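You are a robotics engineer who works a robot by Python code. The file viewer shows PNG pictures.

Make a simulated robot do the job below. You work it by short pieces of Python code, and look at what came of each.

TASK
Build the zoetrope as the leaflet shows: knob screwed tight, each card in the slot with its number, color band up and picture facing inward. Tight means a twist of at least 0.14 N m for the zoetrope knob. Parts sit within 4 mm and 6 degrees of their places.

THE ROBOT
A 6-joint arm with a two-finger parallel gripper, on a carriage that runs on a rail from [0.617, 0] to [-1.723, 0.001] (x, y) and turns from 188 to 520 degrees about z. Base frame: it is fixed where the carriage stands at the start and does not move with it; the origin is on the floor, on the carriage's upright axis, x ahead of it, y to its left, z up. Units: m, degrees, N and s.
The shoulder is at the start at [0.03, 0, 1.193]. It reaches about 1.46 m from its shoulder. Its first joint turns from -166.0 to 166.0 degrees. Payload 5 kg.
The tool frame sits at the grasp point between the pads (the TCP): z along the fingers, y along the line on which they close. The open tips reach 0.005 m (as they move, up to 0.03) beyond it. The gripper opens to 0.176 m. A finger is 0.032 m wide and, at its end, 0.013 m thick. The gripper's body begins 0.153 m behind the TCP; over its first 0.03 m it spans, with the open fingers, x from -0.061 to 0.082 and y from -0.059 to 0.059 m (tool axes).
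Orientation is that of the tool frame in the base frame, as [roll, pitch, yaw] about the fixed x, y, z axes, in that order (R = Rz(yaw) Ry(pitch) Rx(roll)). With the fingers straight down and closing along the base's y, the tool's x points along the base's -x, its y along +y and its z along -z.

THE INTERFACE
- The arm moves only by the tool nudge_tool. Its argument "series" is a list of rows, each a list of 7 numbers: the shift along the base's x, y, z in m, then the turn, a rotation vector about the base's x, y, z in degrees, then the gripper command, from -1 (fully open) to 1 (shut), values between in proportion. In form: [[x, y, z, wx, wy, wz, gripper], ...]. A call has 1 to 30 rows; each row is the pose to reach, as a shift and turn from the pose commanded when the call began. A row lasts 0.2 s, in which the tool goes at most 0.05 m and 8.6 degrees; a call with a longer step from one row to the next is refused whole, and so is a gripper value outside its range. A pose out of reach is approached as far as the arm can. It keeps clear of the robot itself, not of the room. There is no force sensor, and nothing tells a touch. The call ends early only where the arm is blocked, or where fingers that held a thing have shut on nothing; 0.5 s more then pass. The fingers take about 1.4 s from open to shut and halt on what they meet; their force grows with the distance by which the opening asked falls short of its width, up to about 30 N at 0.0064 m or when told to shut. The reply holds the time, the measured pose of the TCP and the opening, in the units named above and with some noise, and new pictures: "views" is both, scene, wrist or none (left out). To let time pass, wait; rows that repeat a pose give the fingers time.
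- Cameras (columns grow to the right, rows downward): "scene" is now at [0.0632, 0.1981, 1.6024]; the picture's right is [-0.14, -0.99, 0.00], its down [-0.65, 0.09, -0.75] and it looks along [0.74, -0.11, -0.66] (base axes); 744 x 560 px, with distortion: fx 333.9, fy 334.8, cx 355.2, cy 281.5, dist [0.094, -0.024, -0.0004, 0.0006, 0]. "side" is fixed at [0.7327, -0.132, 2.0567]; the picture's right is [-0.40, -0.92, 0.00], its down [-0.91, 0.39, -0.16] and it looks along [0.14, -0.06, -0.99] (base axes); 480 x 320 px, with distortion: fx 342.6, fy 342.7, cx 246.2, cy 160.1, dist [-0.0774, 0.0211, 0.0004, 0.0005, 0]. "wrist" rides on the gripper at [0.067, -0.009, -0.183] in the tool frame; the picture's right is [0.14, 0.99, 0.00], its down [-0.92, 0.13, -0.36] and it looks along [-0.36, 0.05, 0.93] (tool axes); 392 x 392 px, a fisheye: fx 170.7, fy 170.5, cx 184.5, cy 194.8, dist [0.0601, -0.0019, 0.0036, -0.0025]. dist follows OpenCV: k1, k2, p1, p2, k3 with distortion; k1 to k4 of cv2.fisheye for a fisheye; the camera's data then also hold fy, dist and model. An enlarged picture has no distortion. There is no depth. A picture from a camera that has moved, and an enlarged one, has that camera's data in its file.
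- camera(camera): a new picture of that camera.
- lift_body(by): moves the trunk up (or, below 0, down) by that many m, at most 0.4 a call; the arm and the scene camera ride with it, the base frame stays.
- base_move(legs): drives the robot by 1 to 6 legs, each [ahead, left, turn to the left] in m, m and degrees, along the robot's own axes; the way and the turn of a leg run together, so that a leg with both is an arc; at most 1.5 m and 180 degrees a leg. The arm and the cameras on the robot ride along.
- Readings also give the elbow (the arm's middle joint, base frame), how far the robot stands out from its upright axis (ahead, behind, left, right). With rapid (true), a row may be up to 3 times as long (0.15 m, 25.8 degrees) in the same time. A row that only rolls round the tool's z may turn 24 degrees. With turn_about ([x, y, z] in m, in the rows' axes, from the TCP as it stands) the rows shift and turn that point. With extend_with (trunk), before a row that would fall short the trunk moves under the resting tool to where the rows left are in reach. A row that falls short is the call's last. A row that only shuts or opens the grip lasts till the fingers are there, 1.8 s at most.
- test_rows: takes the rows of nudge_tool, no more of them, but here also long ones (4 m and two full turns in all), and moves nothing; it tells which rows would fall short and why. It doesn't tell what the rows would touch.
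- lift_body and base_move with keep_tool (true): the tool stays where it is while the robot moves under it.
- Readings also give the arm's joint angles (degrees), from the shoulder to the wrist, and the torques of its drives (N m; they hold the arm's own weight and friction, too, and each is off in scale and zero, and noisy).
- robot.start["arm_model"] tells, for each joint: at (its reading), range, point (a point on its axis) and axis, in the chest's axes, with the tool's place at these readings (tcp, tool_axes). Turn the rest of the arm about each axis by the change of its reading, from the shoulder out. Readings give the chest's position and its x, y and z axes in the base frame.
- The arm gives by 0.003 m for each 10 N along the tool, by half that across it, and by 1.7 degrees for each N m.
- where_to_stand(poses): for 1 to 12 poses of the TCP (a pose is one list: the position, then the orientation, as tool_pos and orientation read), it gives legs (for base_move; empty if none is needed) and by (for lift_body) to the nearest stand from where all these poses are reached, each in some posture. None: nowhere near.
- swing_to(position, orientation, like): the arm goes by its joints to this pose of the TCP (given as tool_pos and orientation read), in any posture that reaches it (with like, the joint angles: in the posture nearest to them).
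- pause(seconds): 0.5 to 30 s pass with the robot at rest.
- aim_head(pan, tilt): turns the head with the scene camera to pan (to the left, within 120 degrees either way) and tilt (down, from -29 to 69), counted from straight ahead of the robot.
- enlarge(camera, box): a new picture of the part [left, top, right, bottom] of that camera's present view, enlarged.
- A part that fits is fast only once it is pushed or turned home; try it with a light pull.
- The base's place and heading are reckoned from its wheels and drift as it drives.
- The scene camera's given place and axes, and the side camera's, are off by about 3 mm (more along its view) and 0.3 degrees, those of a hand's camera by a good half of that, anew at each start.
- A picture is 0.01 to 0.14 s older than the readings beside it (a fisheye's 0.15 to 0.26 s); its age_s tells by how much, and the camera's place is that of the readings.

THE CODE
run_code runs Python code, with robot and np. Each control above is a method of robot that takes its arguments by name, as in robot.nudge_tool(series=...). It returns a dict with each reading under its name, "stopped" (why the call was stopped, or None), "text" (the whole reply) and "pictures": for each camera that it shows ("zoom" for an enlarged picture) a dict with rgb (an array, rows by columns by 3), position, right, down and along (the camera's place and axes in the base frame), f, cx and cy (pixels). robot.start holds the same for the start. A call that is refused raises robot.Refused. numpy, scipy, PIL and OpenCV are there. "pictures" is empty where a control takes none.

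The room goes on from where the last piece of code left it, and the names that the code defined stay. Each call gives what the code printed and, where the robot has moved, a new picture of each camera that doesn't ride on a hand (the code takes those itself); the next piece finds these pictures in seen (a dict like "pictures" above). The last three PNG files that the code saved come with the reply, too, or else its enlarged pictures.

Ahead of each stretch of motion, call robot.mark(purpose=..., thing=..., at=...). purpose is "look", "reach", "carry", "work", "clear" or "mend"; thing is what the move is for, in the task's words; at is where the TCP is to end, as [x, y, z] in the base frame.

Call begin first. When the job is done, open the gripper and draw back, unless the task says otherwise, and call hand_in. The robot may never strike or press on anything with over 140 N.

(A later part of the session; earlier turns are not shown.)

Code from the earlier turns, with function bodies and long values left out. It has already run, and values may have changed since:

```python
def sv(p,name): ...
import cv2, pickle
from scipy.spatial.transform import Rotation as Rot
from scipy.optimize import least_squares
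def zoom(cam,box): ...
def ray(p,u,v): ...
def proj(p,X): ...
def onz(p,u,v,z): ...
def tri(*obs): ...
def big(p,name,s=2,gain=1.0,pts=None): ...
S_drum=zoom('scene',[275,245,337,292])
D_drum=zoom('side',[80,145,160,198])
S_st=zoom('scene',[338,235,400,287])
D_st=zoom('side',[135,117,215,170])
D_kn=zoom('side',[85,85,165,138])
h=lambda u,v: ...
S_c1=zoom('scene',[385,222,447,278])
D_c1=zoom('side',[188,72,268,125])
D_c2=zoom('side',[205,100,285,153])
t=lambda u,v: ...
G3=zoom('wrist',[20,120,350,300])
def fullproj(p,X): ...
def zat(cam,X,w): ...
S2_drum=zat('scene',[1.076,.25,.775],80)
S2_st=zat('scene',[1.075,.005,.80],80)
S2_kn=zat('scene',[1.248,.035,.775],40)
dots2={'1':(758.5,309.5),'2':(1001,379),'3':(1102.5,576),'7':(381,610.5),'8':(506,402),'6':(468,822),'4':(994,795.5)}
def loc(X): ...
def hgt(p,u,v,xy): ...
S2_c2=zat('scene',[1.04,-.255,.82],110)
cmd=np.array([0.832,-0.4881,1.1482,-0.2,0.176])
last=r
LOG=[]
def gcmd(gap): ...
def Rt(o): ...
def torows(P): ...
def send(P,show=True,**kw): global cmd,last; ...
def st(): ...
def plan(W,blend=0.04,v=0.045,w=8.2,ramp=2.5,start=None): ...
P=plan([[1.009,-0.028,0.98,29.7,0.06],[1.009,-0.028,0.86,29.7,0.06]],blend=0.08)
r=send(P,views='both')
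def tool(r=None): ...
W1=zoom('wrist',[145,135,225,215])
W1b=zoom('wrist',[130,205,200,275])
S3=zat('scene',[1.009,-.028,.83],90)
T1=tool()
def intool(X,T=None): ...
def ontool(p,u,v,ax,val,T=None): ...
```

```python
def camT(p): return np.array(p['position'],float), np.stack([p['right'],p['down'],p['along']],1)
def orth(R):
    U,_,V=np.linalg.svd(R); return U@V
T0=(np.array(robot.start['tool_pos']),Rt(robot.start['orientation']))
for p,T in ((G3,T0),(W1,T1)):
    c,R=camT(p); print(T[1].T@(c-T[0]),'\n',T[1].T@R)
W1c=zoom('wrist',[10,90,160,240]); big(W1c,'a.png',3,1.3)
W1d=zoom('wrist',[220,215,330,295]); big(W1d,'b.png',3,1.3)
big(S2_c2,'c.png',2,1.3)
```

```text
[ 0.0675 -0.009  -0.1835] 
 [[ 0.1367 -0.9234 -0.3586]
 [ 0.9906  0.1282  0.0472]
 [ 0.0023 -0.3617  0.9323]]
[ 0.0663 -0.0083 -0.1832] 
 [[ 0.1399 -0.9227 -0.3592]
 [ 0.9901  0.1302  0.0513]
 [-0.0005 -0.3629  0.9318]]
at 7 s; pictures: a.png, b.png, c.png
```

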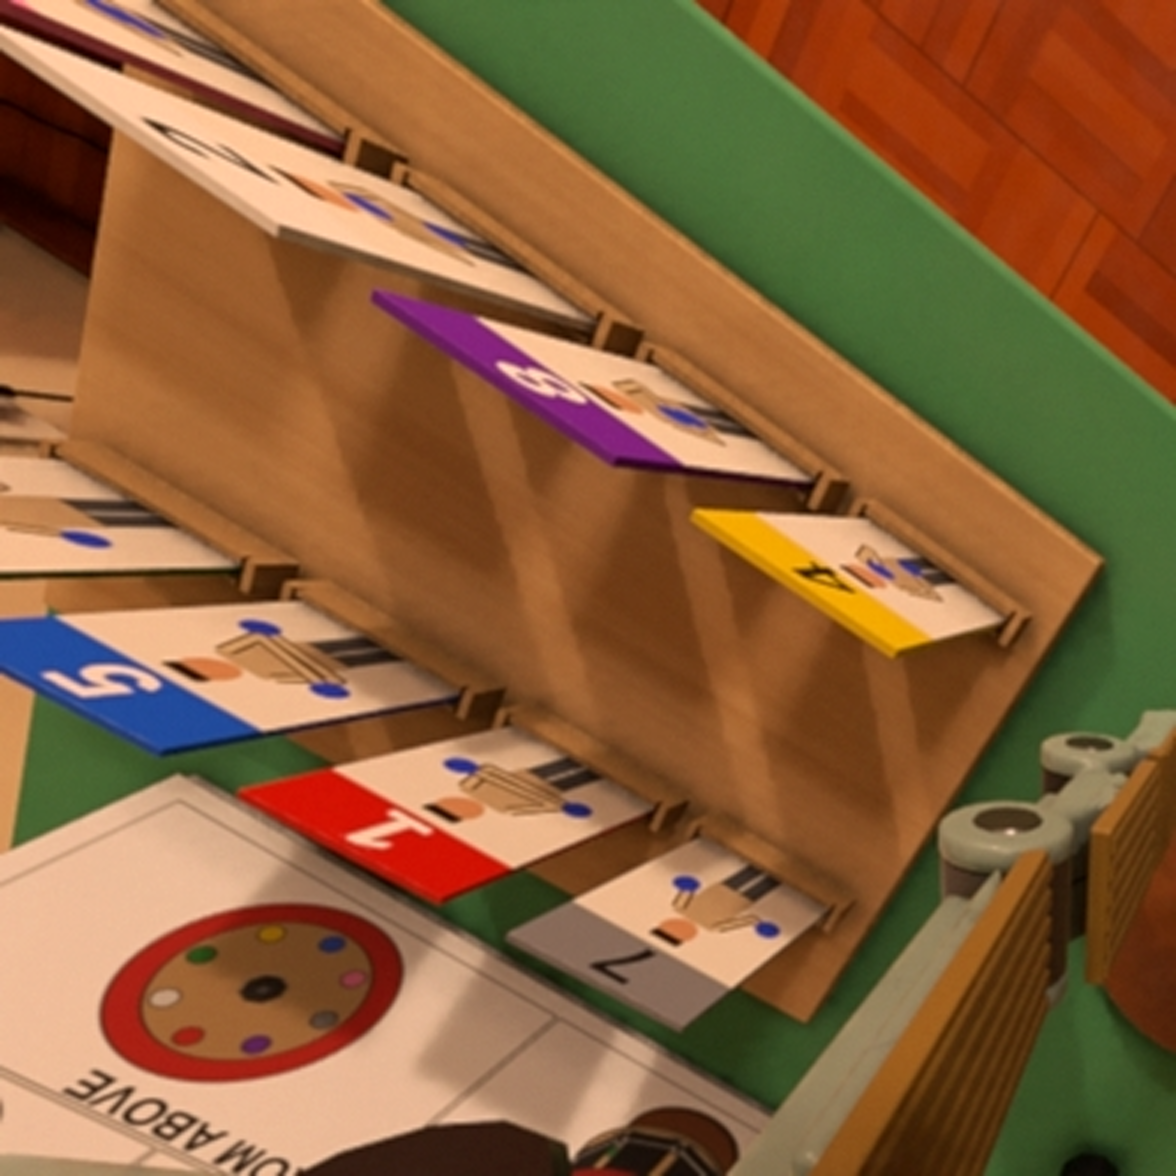

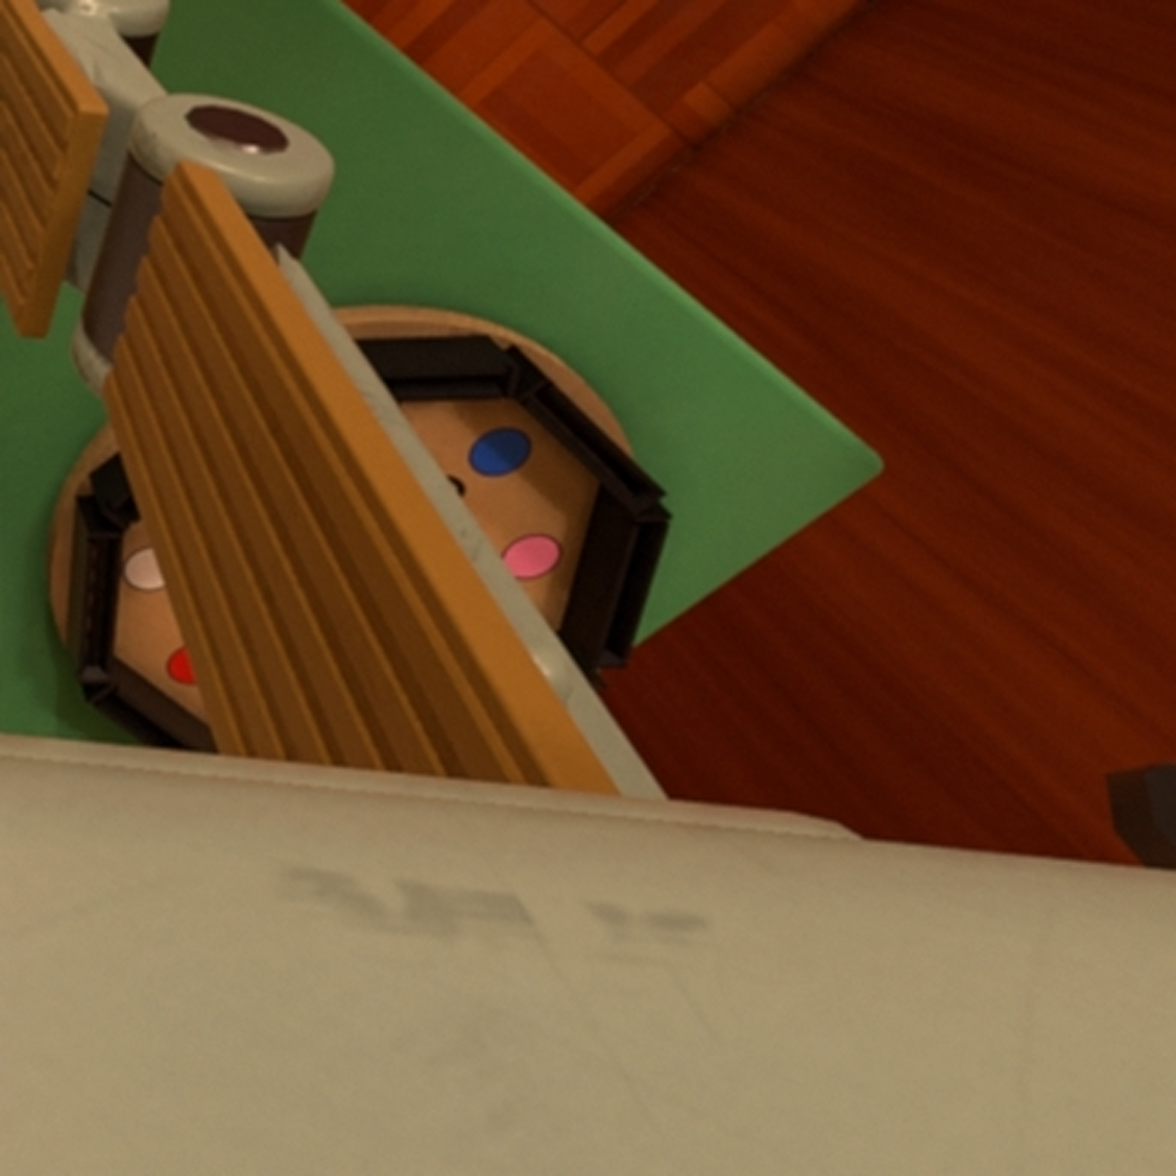

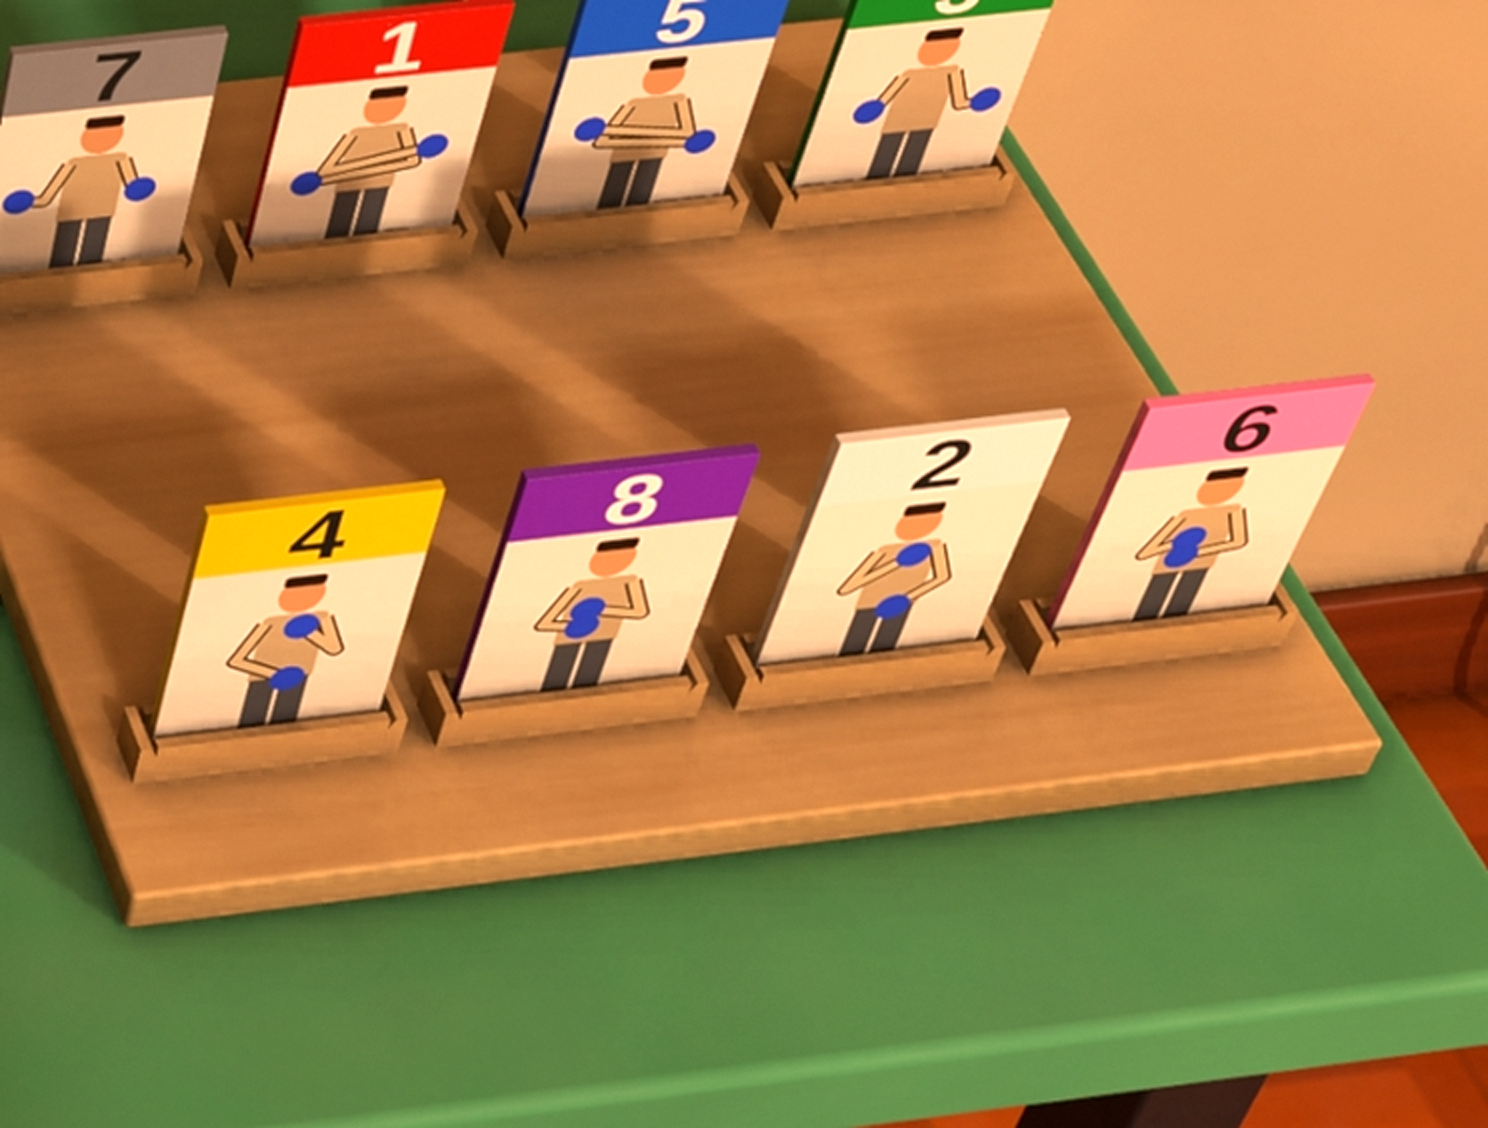

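```python
MS=[]
def addM(p,T):
    c,R=camT(p); MS.append((T[1].T@(c-T[0]),T[1].T@R,orth(R).T@(T[0]-c)))
addM(G3,T0); addM(W1,T1)
def mount():
    R=orth(np.mean([m[1] for m in MS],0)); return -R@np.mean([m[2] for m in MS],0),R
def toolfromcam(p):
    c,R=camT(p); mt,mR=mount(); Rr=orth(R)@mR.T; return c-Rr@mt,Rr
OBS=[]  # (kind,pic,name,uv,wristpic for tool points)
def ob(kind,p,conv,d,tp=None,sig=1.0):
    q={k:v for k,v in p.items() if k!='rgb'}
    for n,uv in d.items(): OBS.append((kind,q,n,np.array(conv(*uv)),tp,sig))
I=lambda u,v:(u,v)
ob('s0',S_drum,I,{'d1':(370,225),'d2':(492,253),'d3':(540.5,330),'d7':(179,343),'d8':(242.5,261.5),'hub':(352,277)})
ob('d',D_drum,h,{'d1':(426,154),'d2':(561,163),'d3':(644,263),'d7':(300.5,376),'d8':(318.5,241.5),'hub':(444.5,310),'d4':(628.5,398),'d5':(520,488),'d6':(384,478)})
ob('s',S2_drum,h,{'d'+k:v for k,v in dots2.items()}|{'hub':(728,498)})
ob('s0',S_st,I,{'washer':(480,459),'pin':(318,116),'seat':(315.5,241),'knob':(206,65)})
ob('d',D_st,h,{'washer':(690,502),'pin':(398,268),'seat':(437.5,307)}); ob('d',D_kn,h,{'knob':(829,297)})
ob('s',S2_st,h,{'washer':(1032.5,978),'pin':(675,232),'seat':(656,456)}); ob('s',S2_kn,I,{'knob':(376,262)})
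ob('s0',S_c1,h,{'7L':(332,181),'7R':(586,163),'1L':(671,155),'1R':(922,137),'5L':(1006,129),'5R':(1255,112),'4L':(506,593),'4R':(780,571),'8L':(871,562),'8R':(1143,541),'rFL':(436,1075),'rBL':(172,366)})
ob('d',D_c1,h,{'7L':(99,357),'7R':(255,296),'1L':(308,271),'1R':(465,210),'5L':(517,186),'5R':(673,125),'3L':(725,101),'3R':(880,40),'rBL':(22,291)})
ob('d',D_c2,h,{'4L':(66,435),'4R':(227,368),'8L':(280,344),'8R':(439,278),'2L':(493,254),'2R':(651,188),'6L':(705,166),'6R':(861,100),'rFL':(98,609)})
ob('s',S2_c2,h,{'4L':(206,506),'4R':(441,479),'8L':(522,472),'8R':(755,443),'2L':(836,435),'2R':(1065,408),'6L':(1143,400),'6R':(1371,373),'7L':(11,46),'7R':(225,25),'1L':(298,16),'rFL':(131,901)})
ob('w',W1c,t,{'4L':(893,657),'4R':(690,519),'8L':(613,466),'8R':(371,301),'7L':(682,1031),'7R':(506,939),'1L':(443,902),'1R':(238,796),'5L':(160,755),'rFL':(1104,564),'rBL':(807,1023)},sig=.7)
ob('w',W1d,t,{'d5':(499,451),'d6':(530,556)},sig=.7)
ob('w',W1,t,{'washer':(588.5,519)},sig=.7); ob('w',W1b,t,{'pin':(773,752),'knob':(218,1123)},sig=.7)
ob('s',S3,h,{'washer':(706,774),'pin':(387,108)})
ob('s',S3,h,{'T60a':(910,515),'T60b':(780,400),'T60e':(942,362)},tp=W1)
ob('w',W1,t,{'T60a':(278,517),'T60b':(251,850),'T60c':(957,612),'T60d':(896,930),'T60e':(190,645)},tp=W1,sig=1.2)
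CAL=np.zeros(21); PTS={}
def corr(p,kind,cal=None):
    cal=CAL if cal is None else cal
    c,R=camT(p); i={'w':0,'s':6,'s0':6,'d':12}[kind]
    c=c+R@cal[i+3:i+6]; R=R@cv2.Rodrigues(cal[i:i+3])[0]
    if kind in('s0','d'):
        Q=cv2.Rodrigues(np.array([0,0,cal[20]]))[0]; c=Q@c+[cal[18],cal[19],0]; R=Q@R
    q=dict(p); q.update(position=c,right=R[:,0],down=R[:,1],along=R[:,2]); return q
EXTRA=[]
def padcon(k):
    def f(P):
        a,b,c,d=[P[k+x] for x in 'abcd']
        return np.array([a[0]-.016,b[0]+.016,c[0]-.016,d[0]+.016,a[1]+c[1],b[1]+d[1],a[1]-b[1],a[2]-b[2],a[2]-c[2],c[2]-d[2]])/0.0003
    return f
EXTRA.append(padcon('T60'))
EXTRA.append(lambda P:np.array([P['d%d'%i][2]-P['d1'][2] for i in range(2,9)])/.0001)
EXTRA.append(lambda P:np.array([P[k][2]-P['4L'][2] for k in P if len(k)==2 and k[1] in 'LR'])/.0002)
EXTRA.append(lambda P:(P['pin']-P['seat'])[:2]/.0001)
def BA(show=True):
    global CAL,PTS
    names=sorted({o[2] for o in OBS}); x0=[]
    for n in names:
        if n in PTS: x0.append(PTS[n])
        elif n[0]=='T': x0.append([0,0,.028])
        else:
            o=[o for o in OBS if o[2]==n][0]; x0.append(onz(o[1],*o[3],.8))
    TP=[toolfromcam(o[4]) if o[4] is not None else None for o in OBS]
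    sg=np.r_[[np.radians(.18)]*3,[.0018,.0018,.003],[np.radians(.3)]*3,.003,.003,.005,[np.radians(.3)]*3,.003,.003,.005,.005,.003,np.radians(.2)]
    def res(x,split=False):
        P=dict(zip(names,x[21:].reshape(-1,3))); out=[]; cache={}
        for o,T in zip(OBS,TP):
            X=P[o[2]] if T is None else T[0]+T[1]@P[o[2]]
            if id(o[1]) not in cache: cache[id(o[1])]=corr(o[1],o[0],x[:21])
            out.append((proj(cache[id(o[1])],X)[0]-o[3])/o[5])
        if split: return out
        return np.concatenate(out+[x[:21]/sg]+[f(P) for f in EXTRA])
    s=least_squares(res,np.r_[CAL,np.ravel(x0)],x_scale=1e-3,loss='soft_l1',f_scale=2,max_nfev=25)
    CAL=s.x[:21]; PTS=dict(zip(names,s.x[21:].reshape(-1,3))); sd=np.sqrt(np.diag(np.linalg.inv(s.jac.T@s.jac)))
    if show:
        for i,n in ((0,'w'),(6,'s'),(12,'d')): print(n,np.degrees(CAL[i:i+3]),CAL[i+3:i+6]*1000,'+-',np.degrees(sd[i:i+3]).round(2),(sd[i+3:i+6]*1000).round(1))
        print('odo',CAL[18:]); rr=res(s.x,True); print('rms',np.sqrt(np.mean(np.square(rr))),[(o[0],o[2],r_.round(1)) for o,r_ in zip(OBS,rr) if np.abs(r_).max()>2])
    return dict(zip(names,sd[21:].reshape(-1,3)*1000))
sd=BA()
for n in PTS: print(n,PTS[n],sd[n].round(1))
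```

```text
w [-0.5687  1.1332 -0.4456] [-1.4022  2.7656 -1.6749] +- [0.34 0.49 0.3 ] [1.8 1.6 2.8]
s [ 0.4959 -0.5147  0.8705] [11.1518 11.4745 11.907 ] +- [0.18 0.28 0.35] [4.6 4.6 6.6]
d [ 0.4161  0.2557 -1.4455] [  3.6336   0.4732 -24.5557] +- [0.21 0.18 0.41] [3.4 2.9 9. ]
odo [ 0.0006  0.0089 -0.0078]
rms 20.361782218204194 [('s0', 'd1', array([ -1.7, -11.7])), ('s0', 'd2', array([ -1.6, -10.2])), ('s0', 'd3', array([ -0.8, -10.4])), ('s0', 'd7', array([  0.3, -12.2])), ('s0', 'd8', array([ -1. , -11.9])), ('d', 'd1', array([ 0.9, 15.1])), ('d', 'd2', array([-0.3, 19.8])), ('d', 'd3', array([-2.2, 20.7])), ('d', 'd7', array([-0.2,  9.7])), ('d', 'd8', array([ 1.2, 11.8])), ('d', 'd4', array([-5.6, 12.9])), ('d', 'd5', array([ 3.7, -0.3])), ('d', 'd6', array([-1.5,  7.7])), ('s', 'd1', array([1.2, 2.3])), ('s', 'd2', array([2.3, 6.8])), ('s', 'd3', array([2.5, 8.8])), ('s', 'd7', array([-0. ,  2.3])), ('s', 'd6', array([ 2.9, -0.5])), ('s0', 'washer', array([-0.6, -4.8])), ('s0', 'pin', array([-1.5, 27.1])), ('s0', 'seat', array([-1.1, 21.5])), ('s0', 'knob', array([-8.1, -1.8])), ('d', 'washer', array([-9.7, 10.3])), ('d', 'pin', array([  3. , -22.7])), ('d', 'seat', array([ -0.4, -23.5])), ('d', 'knob', array([ 0.6, 19.4])), ('s', 'washer', array([6.6, 0.8])), ('s', 'pin', array([-2.1, -0.5])), ('s', 'seat', array([-1.2, -5.2])), ('s0', '7L', array([-0.6, 11.1])), ('s0', '7R', array([1. , 8.7])), ('s0', '1L', array([2.9, 4.6])), ('s0', '4L', array([ 3.6, 21.7])), ('s0', '4R', array([ 4.7, 21.1])), ('s0', '8L', array([ 7.1, 16.1])), ('s0', '8R', array([12.7,  5.5])), ('s0', 'rFL', array([ -0.8, -11.1])), ('s0', 'rBL', array([-1., -7.])), ('d', '7L', array([  1.1, -64.6])), ('d', '7R', array([  2.8, -63.4])), ('d', '1L', array([  3.4, -65.8])), ('d', '1R', array([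  1.4, -66.6])), ('d', '5L', array([  1.5, -64.6])), ('d', '5R', array([  0.3, -59.8])), ('d', '3L', array([-0.7,  5.1])), ('d', '3R', array([-0.8,  6.1])), ('d', 'rBL', array([ 0.7, 42.8])), ('d', '4L', array([ -0.5, -55.8])), ('d', '4R', array([ -0.7, -51.2])), ('d', '8L', array([  0.2, -54.5])), ('d', '8R', array([  2.7, -60.2])), ('d', '6R', array([-2.3,  0. ])), ('d', 'rFL', array([-15. ,  25.6])), ('s', '4L', array([ -7.8, -21.4])), ('s', '4R', array([ -5.9, -19.7])), ('s', '8L', array([ -5.6, -26.3])), ('s', '8R', array([ -1. , -33.9])), ('s', '2L', array([-1.6, 28.8])), ('s', '2R', array([-0.2, 25.2])), ('s', '6L', array([ 0.1, 23.6])), ('s', '6R', array([ 0.4, 20. ])), ('s', '7L', array([ -8.5, -28.1])), ('s', '7R', array([ -6.8, -28.8])), ('s', '1L', array([ -6.1, -32.6])), ('s', 'rFL', array([ 8.3, -0.3])), ('w', '4L', array([-25.,  31.])), ('w', '4R', array([-4.6, 43.4])), ('w', '8L', array([-0.2, 51.8])), ('w', '8R', array([15.5, 71.7])), ('w', '7L', array([-14.1,  -1.1])), ('w', '7R', array([-0.3,  5.3])), ('w', '1L', array([ 1.2, 11.3])), ('w', '1R', array([19.5, 22. ])), ('w', '5L', array([28. , 26.6])), ('w', 'rFL', array([ 7.7, -6. ])), ('w', 'rBL', array([ 0.2, -5.6])), ('w', 'd5', array([7.4, 8.9])), ('w', 'd6', array([16.3, 10.4])), ('w', 'pin', array([-102.4,  -44.2])), ('s', 'washer', array([5.5, 0.4])), ('s', 'pin', array([-2.2, -0.5])), ('s', 'T60a', array([ 6.3, -5.2])), ('s', 'T60b', array([ 3.9, -4.6])), ('s', 'T60e', array([-14.9,  21.2])), ('w', 'T60a', array([ 4.1, -2.9])), ('w', 'T60b', array([ 1.7, -3.6])), ('w', 'T60c', array([-29.5,  -8.6])), ('w', 'T60d', array([-31.4,  -5.7])), ('w', 'T60e', array([-2.4, -0.2]))]
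1L [ 1.2525 -0.2239  0.8027] [11.1  5.4  8.5]
1R [ 1.2535 -0.2787  0.8027] [10.8  5.7  8.5]
2L [ 1.0623 -0.2818  0.8028] [4.2 4.  8.5]
2R [ 1.0634 -0.3366  0.8028] [4.4 4.5 8.5]
3L [ 1.2102 -0.3523  0.8027] [6.4 4.9 8.5]
3R [ 1.2096 -0.4077  0.8027] [6.9 5.6 8.5]
4L [ 1.0936 -0.1451  0.8027] [10.7  4.7  8.5]
4R [ 1.0918 -0.2001  0.8026] [7.4 4.2 8.5]
5L [ 1.2534 -0.2973  0.8027] [10.7  5.9  8.5]
5R [ 1.2507 -0.3512  0.8026] [10.7  6.4  8.5]
6L [ 1.0636 -0.3553  0.8028] [4.5 4.7 8.5]
6R [ 1.0649 -0.4103  0.8028] [4.7 5.2 8.5]
7L [ 1.2508 -0.1478  0.8027] [10.4  4.6  8.5]
7R [ 1.2498 -0.2036  0.8026] [10.4  5.   8.5]
8L [ 1.0944 -0.2202  0.8027] [7.5 4.5 8.5]
8R [ 1.0981 -0.2791  0.8028] [9.4 6.  8.5]
T60a [ 0.0146 -0.0247  0.0224] [0.9 2.3 5.1]
T60b [-0.017  -0.0246  0.0225] [0.7 2.3 5.1]
T60c [0.0154 0.0253 0.0219] [0.5 2.4 5.2]
T60d [-0.0166  0.0251  0.0217] [0.5 2.4 5.2]
T60e [ 0.0036 -0.0321  0.0123] [ 6.4  3.2 21.2]
d1 [1.1154 0.2416 0.793 ] [4.6 3.2 5.6]
d2 [1.0931 0.2037 0.793 ] [5.  3.  5.6]
d3 [1.0514 0.191  0.793 ] [5.2 2.9 5.6]
d4 [1.0173 0.2107 0.793 ] [4.1 2.9 5.6]
d5 [1.0089 0.2444 0.793 ] [3.5 3.8 5.6]
d6 [1.0252 0.2886 0.793 ] [4.2 3.4 5.6]
d7 [1.0655 0.3024 0.793 ] [4.5 3.5 5.6]
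d8 [1.1034 0.2825 0.793 ] [4.6 3.4 5.6]
hub [1.0727 0.2477 0.8012] [3.3 3.2 5. ]
knob [1.2371 0.0381 0.7898] [3.5 2.7 4.9]
pin [1.115  0.0126 0.8337] [6.1 2.7 7.6]
rBL [ 1.2169 -0.1056  0.7923] [8.1 3.3 9.1]
rFL [ 0.9948 -0.1051  0.7839] [5.2 3.  8.3]
seat [1.1158 0.0133 0.78  ] [6.1 2.7 7.7]
washer [ 1.0062 -0.0256  0.7735] [2.  2.2 4.7]
at 7 s; pictures: none, as the robot has not moved
```

```python
import time
_ls=least_squares
def BA(show=True):
    global CAL,PTS
    names=sorted({o[2] for o in OBS}); x0=[]
    for n in names:
        if n in PTS: x0.append(PTS[n])
        elif n[0]=='T': x0.append([0,0,.028])
        else:
            o=[o for o in OBS if o[2]==n][0]; x0.append(onz(o[1],*o[3],.8))
    TP=[toolfromcam(o[4]) if o[4] is not None else (np.zeros(3),np.eye(3)) for o in OBS]
    tp=np.array([a for a,b in TP]); tR=np.array([b for a,b in TP]); idx=[names.index(o[2]) for o in OBS]
    c0=np.array([camT(o[1])[0] for o in OBS]); R0=np.array([camT(o[1])[1] for o in OBS]); ki=np.array([{'w':0,'s':1,'s0':1,'d':2}[o[0]] for o in OBS]); od=np.array([o[0] in('s0','d') for o in OBS])
    F=np.array([o[1]['f'] for o in OBS]); UV=np.array([o[3]-[o[1]['cx'],o[1]['cy']] for o in OBS]); SG=np.array([o[5] for o in OBS])
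    sg=np.r_[[np.radians(.18)]*3,[.0018,.0018,.003],[np.radians(.3)]*3,.003,.003,.005,[np.radians(.3)]*3,.003,.003,.005,.005,.003,np.radians(.2)]
    def res(x,split=False):
        A=x[21:].reshape(-1,3); P=dict(zip(names,A)); X=tp+np.einsum('nij,nj->ni',tR,A[idx]); k=x[:18].reshape(3,6)
        c=c0+np.einsum('nij,nj->ni',R0,k[ki,3:]); R=R0@Rot.from_rotvec(k[:,:3]).as_matrix()[ki]
        Q=Rot.from_rotvec([0,0,x[20]]).as_matrix(); c[od]=c[od]@Q.T+[x[18],x[19],0]; R[od]=Q@R[od]
        Y=np.einsum('nji,nj->ni',R,X-c); out=(F[:,None]*Y[:,:2]/Y[:,2:]-UV)/SG[:,None]
        if split: return out
        return np.concatenate([out.ravel(),x[:21]/sg]+[f(P) for f in EXTRA])
    s=_ls(res,np.r_[CAL,np.ravel(x0)],method='lm')
    CAL=s.x[:21]; PTS=dict(zip(names,s.x[21:].reshape(-1,3))); sd=np.sqrt(np.diag(np.linalg.inv(s.jac.T@s.jac)))
    if show:
        for i,n in ((0,'w'),(6,'s'),(12,'d')): print(n,np.degrees(CAL[i:i+3]).round(2),(CAL[i+3:i+6]*1000).round(1),'+-',np.degrees(sd[i:i+3]).round(2),(sd[i+3:i+6]*1000).round(1))
        print('odo',CAL[18:]); rr=res(s.x,True); print('rms',np.sqrt(np.mean(np.square(rr))),[(o[0],o[2],r_.round(1).tolist()) for o,r_ in zip(OBS,rr) if np.abs(r_).max()>2][:30])
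    return dict(zip(names,sd[21:].reshape(-1,3)*1000))
CAL=np.zeros(21);PTS={}
t0=time.time(); sd=BA(); print(time.time()-t0)
for n in PTS: print(n,PTS[n],sd[n].round(1))
print(toolfromcam(W1))
```

```text
w [-0.1  -0.06  0.01] [-1.7  0.3  0.1] +- [0.09 0.09 0.11] [0.4 1.  2.1]
s [-0.06  0.13 -0.05] [ 1.8  1.1 -2. ] +- [0.05 0.11 0.1 ] [1.8 1.7 2.9]
d [-0.03  0.2  -0.06] [ 0.5 -0.7  0. ] +- [0.12 0.11 0.14] [2.4 2.5 3.5]
odo [-0.0001  0.0012 -0.0006]
rms 0.48594759493699846 []
0.11171841621398926
1L [ 1.1788 -0.2001  0.8571] [1.  0.8 2.7]
1R [ 1.1781 -0.2522  0.8571] [1.1 1.  2.7]
2L [ 1.0385 -0.2697  0.8571] [0.8 1.  2.7]
2R [ 1.0385 -0.3218  0.8571] [0.9 1.2 2.7]
3L [ 1.1784 -0.3399  0.8571] [1.3 1.4 2.7]
3R [ 1.1775 -0.392   0.8571] [1.3 1.6 2.7]
4L [ 1.0386 -0.13    0.8571] [0.6 0.5 2.7]
4R [ 1.0385 -0.182   0.8571] [0.6 0.7 2.7]
5L [ 1.1785 -0.2702  0.8572] [1.1 1.1 2.7]
5R [ 1.1777 -0.3221  0.8571] [1.2 1.3 2.7]
6L [ 1.0383 -0.3395  0.8571] [0.9 1.3 2.7]
6R [ 1.0383 -0.3919  0.8572] [1.  1.5 2.7]
7L [ 1.179  -0.1305  0.8571] [0.9 0.6 2.7]
7R [ 1.1785 -0.1823  0.8571] [1.  0.8 2.7]
8L [ 1.0385 -0.1997  0.8572] [0.6 0.8 2.7]
8R [ 1.0385 -0.2518  0.8571] [0.7 0.9 2.7]
T60a [ 0.016  -0.031   0.0277] [0.2 0.3 2.7]
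T60b [-0.0159 -0.031   0.0277] [0.2 0.3 2.7]
T60c [0.0158 0.0309 0.0277] [0.2 0.3 2.7]
T60d [-0.016   0.0311  0.0277] [0.3 0.3 2.7]
T60e [ 0.0149 -0.0329 -0.0111] [0.5 0.4 2.7]
d1 [1.1317 0.2408 0.7671] [1.  1.1 2.9]
d2 [1.1112 0.2014 0.7671] [0.9 1.  2.9]
d3 [1.0691 0.188  0.7671] [0.8 0.9 2.9]
d4 [1.0297 0.2083 0.7671] [0.8 1.  2.9]
d5 [1.0159 0.2506 0.7671] [0.8 1.2 2.9]
d6 [1.0366 0.29   0.7671] [0.8 1.3 2.9]
d7 [1.079  0.3036 0.7671] [1.  1.4 2.9]
d8 [1.1183 0.283  0.7671] [1.  1.3 2.9]
hub [1.0742 0.2459 0.7918] [1.1 1.1 2.9]
knob [1.2465 0.0311 0.7785] [1.2 0.6 3. ]
pin [1.088  0.0139 0.8633] [0.5 0.3 2.6]
rBL [ 1.2422 -0.1168  0.7711] [1.5 0.7 3.1]
rFL [ 1.0031 -0.1159  0.7712] [0.7 0.5 2.9]
seat [1.088  0.0139 0.8087] [0.5 0.3 2.8]
washer [ 1.0071 -0.0324  0.7689] [0.4 0.3 2.9]
(array([ 1.0109, -0.0283,  0.8585]), array([[-0.8687, -0.4954,  0.0022],
       [-0.4954,  0.8687, -0.003 ],
       [-0.0004, -0.0037, -1.    ]]))
at 7 s; pictures: none, as the robot has not moved
```

```python
def now():
    w=robot.camera(camera='wrist')['pictures']['wrist']; return w
def pose(add=True):
    w=now()
    if add and (not hasattr(pose,'t') or pose.t!=last['clock']): addM(w,tool()); pose.t=last['clock']
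    p,R=toolfromcam(w); print('tool',p,'off mm',((p-cmd[:3])*1000).round(2),'zaxis',R[:,2],'psi %.2f'%(np.degrees(np.arctan2(-R[1,0],-R[0,0])))); return p,R
off=np.array([.0019,-.0003,-.0015])
tg=np.array([1.0071,-0.0324,0.7905])
r=send(plan([[*(tg-off),29.7,0.054]],v=0.025))
pose()
W2=zoom('wrist',[145,150,225,230]); W2b=zat('wrist',PTS['pin']-[0,0,.02],60); S4=zat('scene',[1.009,-.028,.78],62)
big(W2,'a.png',3,1.5); big(W2b,'b.png',3,1.5); big(S4,'c.png',2,1.5)
```

```text
t 8.2 cmd [ 1.0052 -0.0321  0.792  29.7     0.054 ] err mm [ 2.4 -1.   4.8] ori [-179.4, -0.3, -150.3] psi 29.7 gap 0.0548 
  j [2.6, 47.9, 0.0, 128.0, -9.6, 4.1, -22.9] tq [-2.59, -44.64, -3.09, -0.1, 0.35, 0.24, -0.27]
tool [ 1.0079 -0.0339  0.7967] off mm [ 2.67 -1.83  4.66] zaxis [ 0.0001 -0.0118 -0.9999] psi 29.69
at 8 s; pictures: scene, side, a.png, b.png, c.png
```

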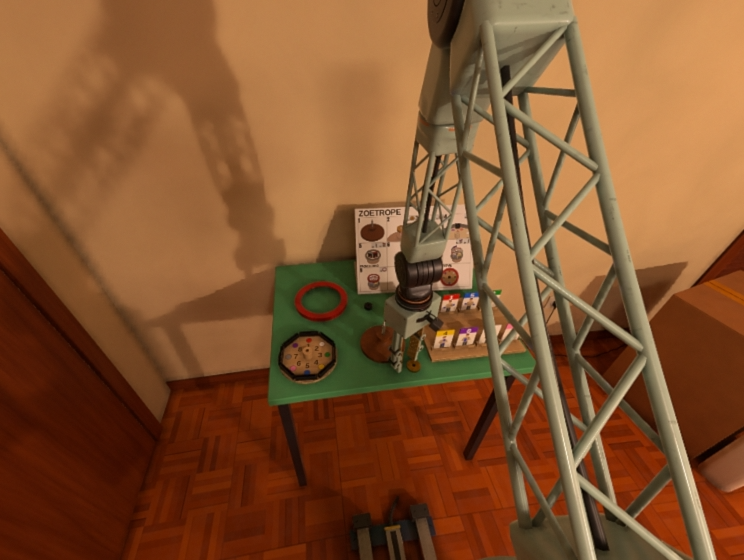

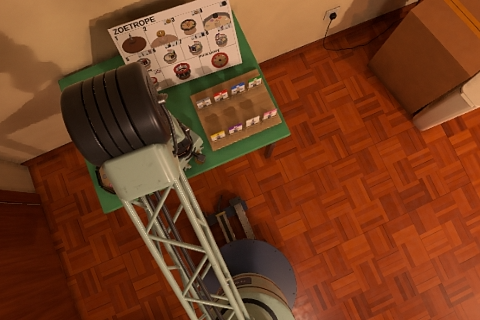

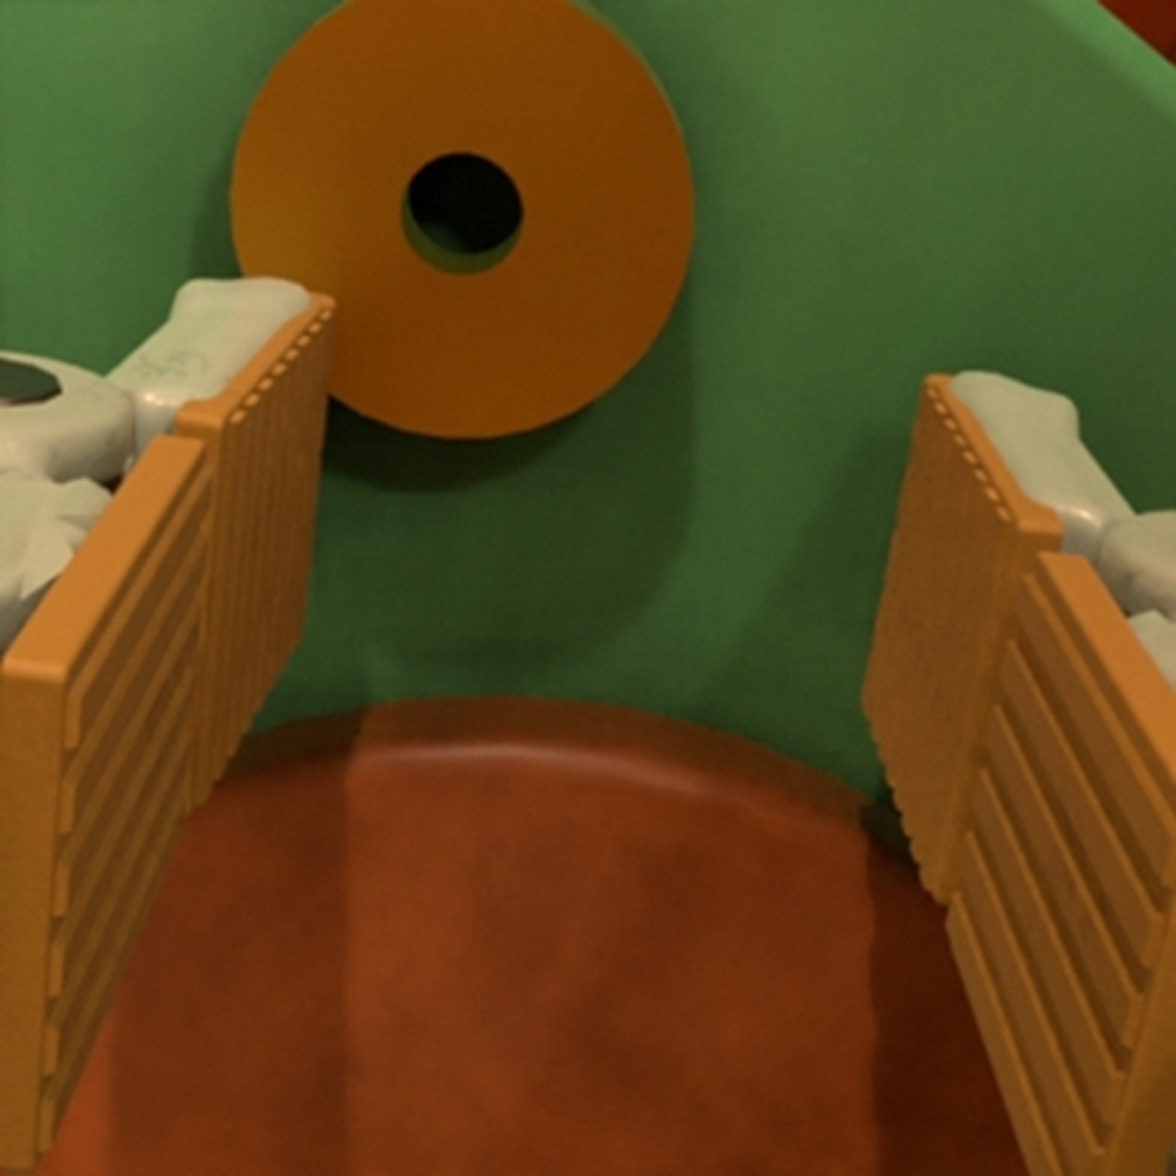

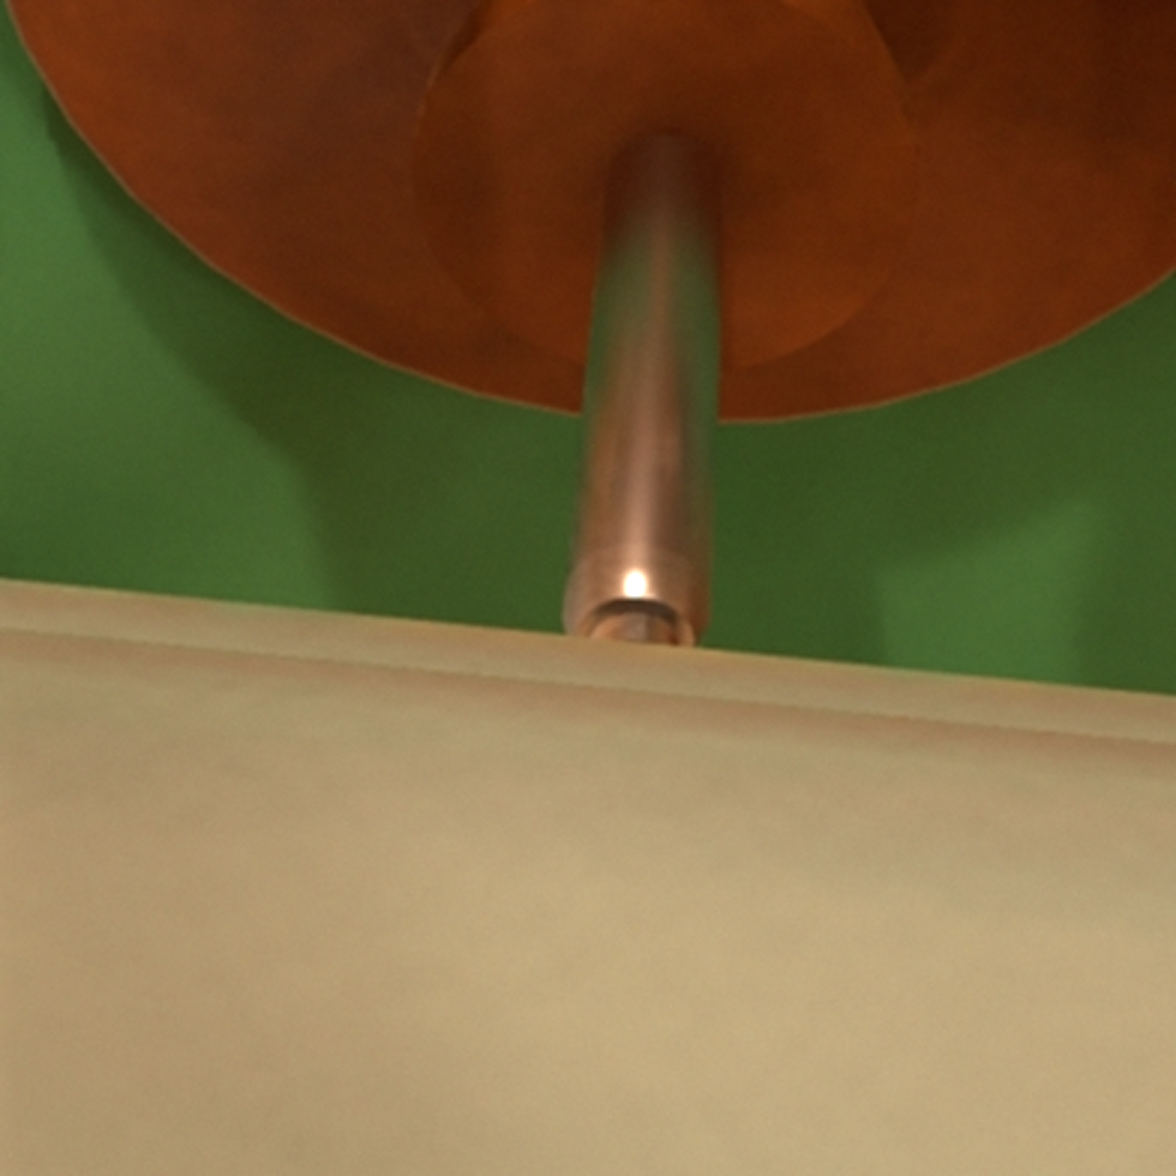

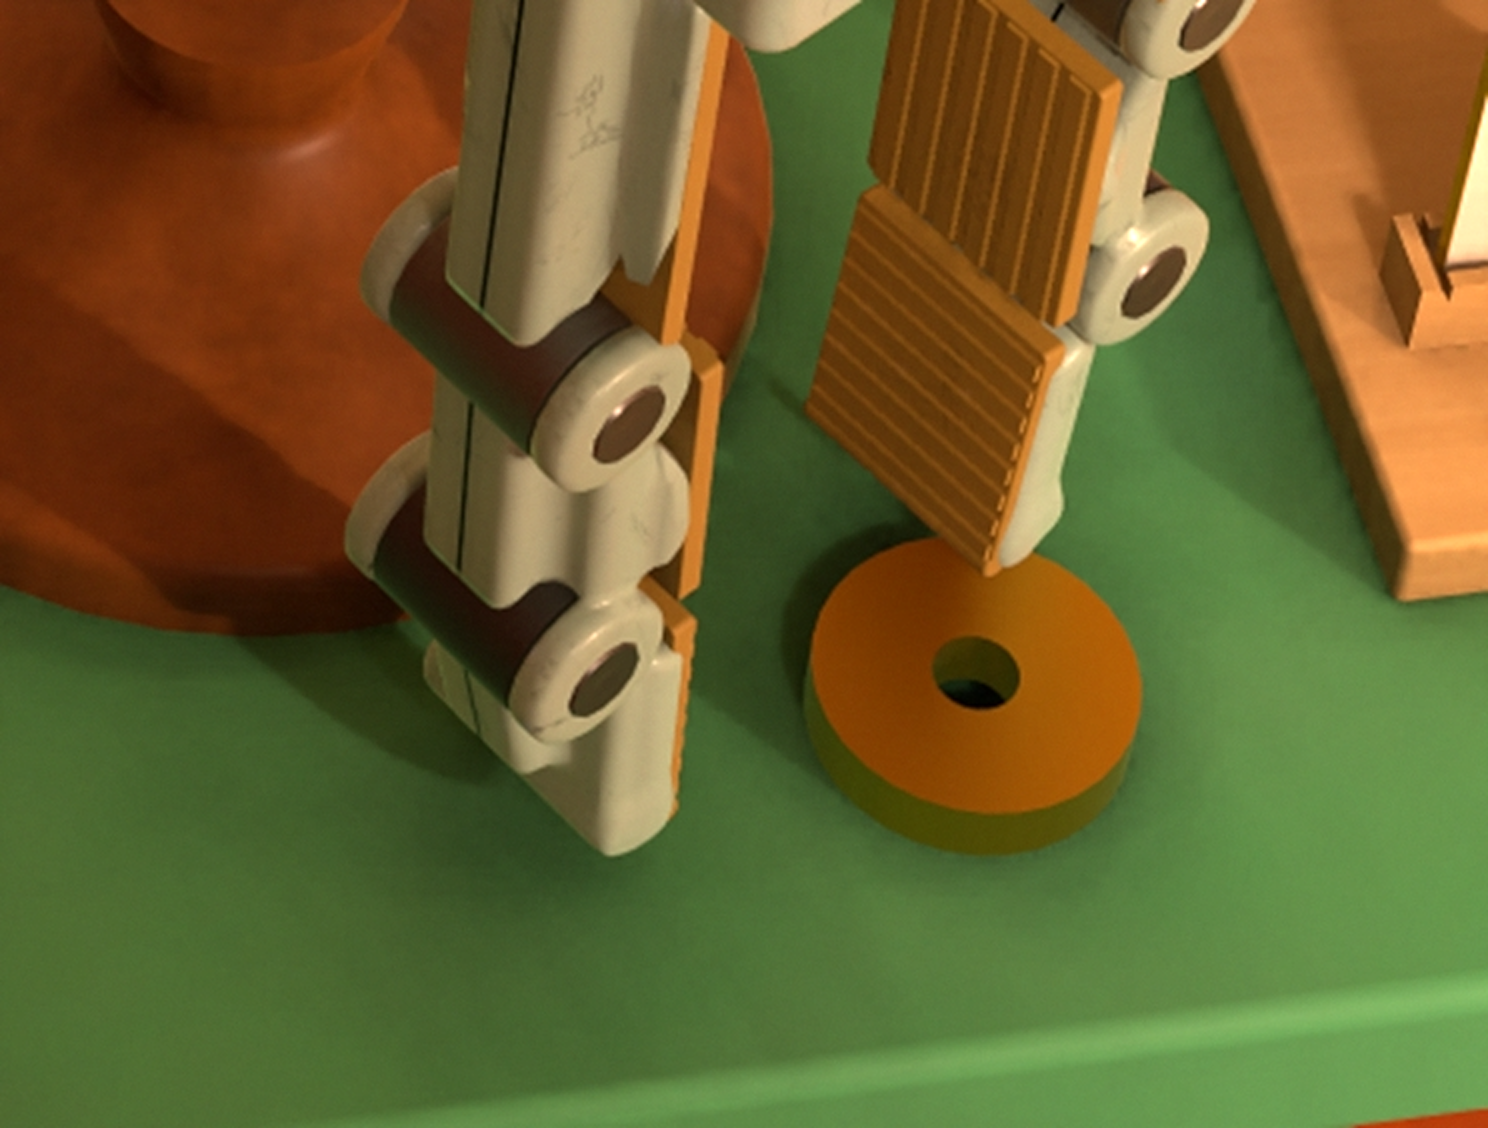

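```python
Xw,e=tri((corr(S4,'s'),*h(976.5,672)),(corr(W2,'w'),*t(462,213))); print(Xw,e,onz(corr(W2,'w'),*t(462,213),.7689))
print('pin check',proj(corr(W2b,'w'),[1.088,0.0139,0.8514])*3+1)
robot.mark(purpose='mend',thing='washer',at=[float(Xw[0]),float(Xw[1]),0.7905])
a=cmd.copy(); a[2]=0.818; a[4]=0.06
r=send(plan([a,[Xw[0]-off[0],Xw[1]-off[1],0.812,29.7,0.06]],blend=0.008,v=0.015))
pose()
W3=zoom('wrist',[145,150,225,230]); S5=zat('scene',[*Xw[:2],.78],62)
big(W3,'a.png',3,1.5); big(S5,'c.png',2,1.5)
```

```text
[ 0.9945 -0.0597  0.7693] [0.6, 0.6] [ 0.9942 -0.0601  0.7689]
pin check [[632.7563 625.4457]]
t 10.0 cmd [ 0.9926 -0.0594  0.812  29.7     0.06  ] err mm [ 2.1909 -1.1441 -1.7   ] ori [-179.8, 0.2, -150.1] psi 29.9 gap 0.0596 
  j [5.7, 46.2, 0.0, 129.8, 1.0, 3.7, -36.8] tq [-0.4, -52.66, -1.93, -0.34, 0.25, 0.01, -0.24]
tool [ 0.994  -0.0593  0.8109] off mm [ 1.37  0.01 -1.09] zaxis [ 0.0052  0.0015 -1.    ] psi 29.87
at 10 s; pictures: scene, side, a.png, c.png
```

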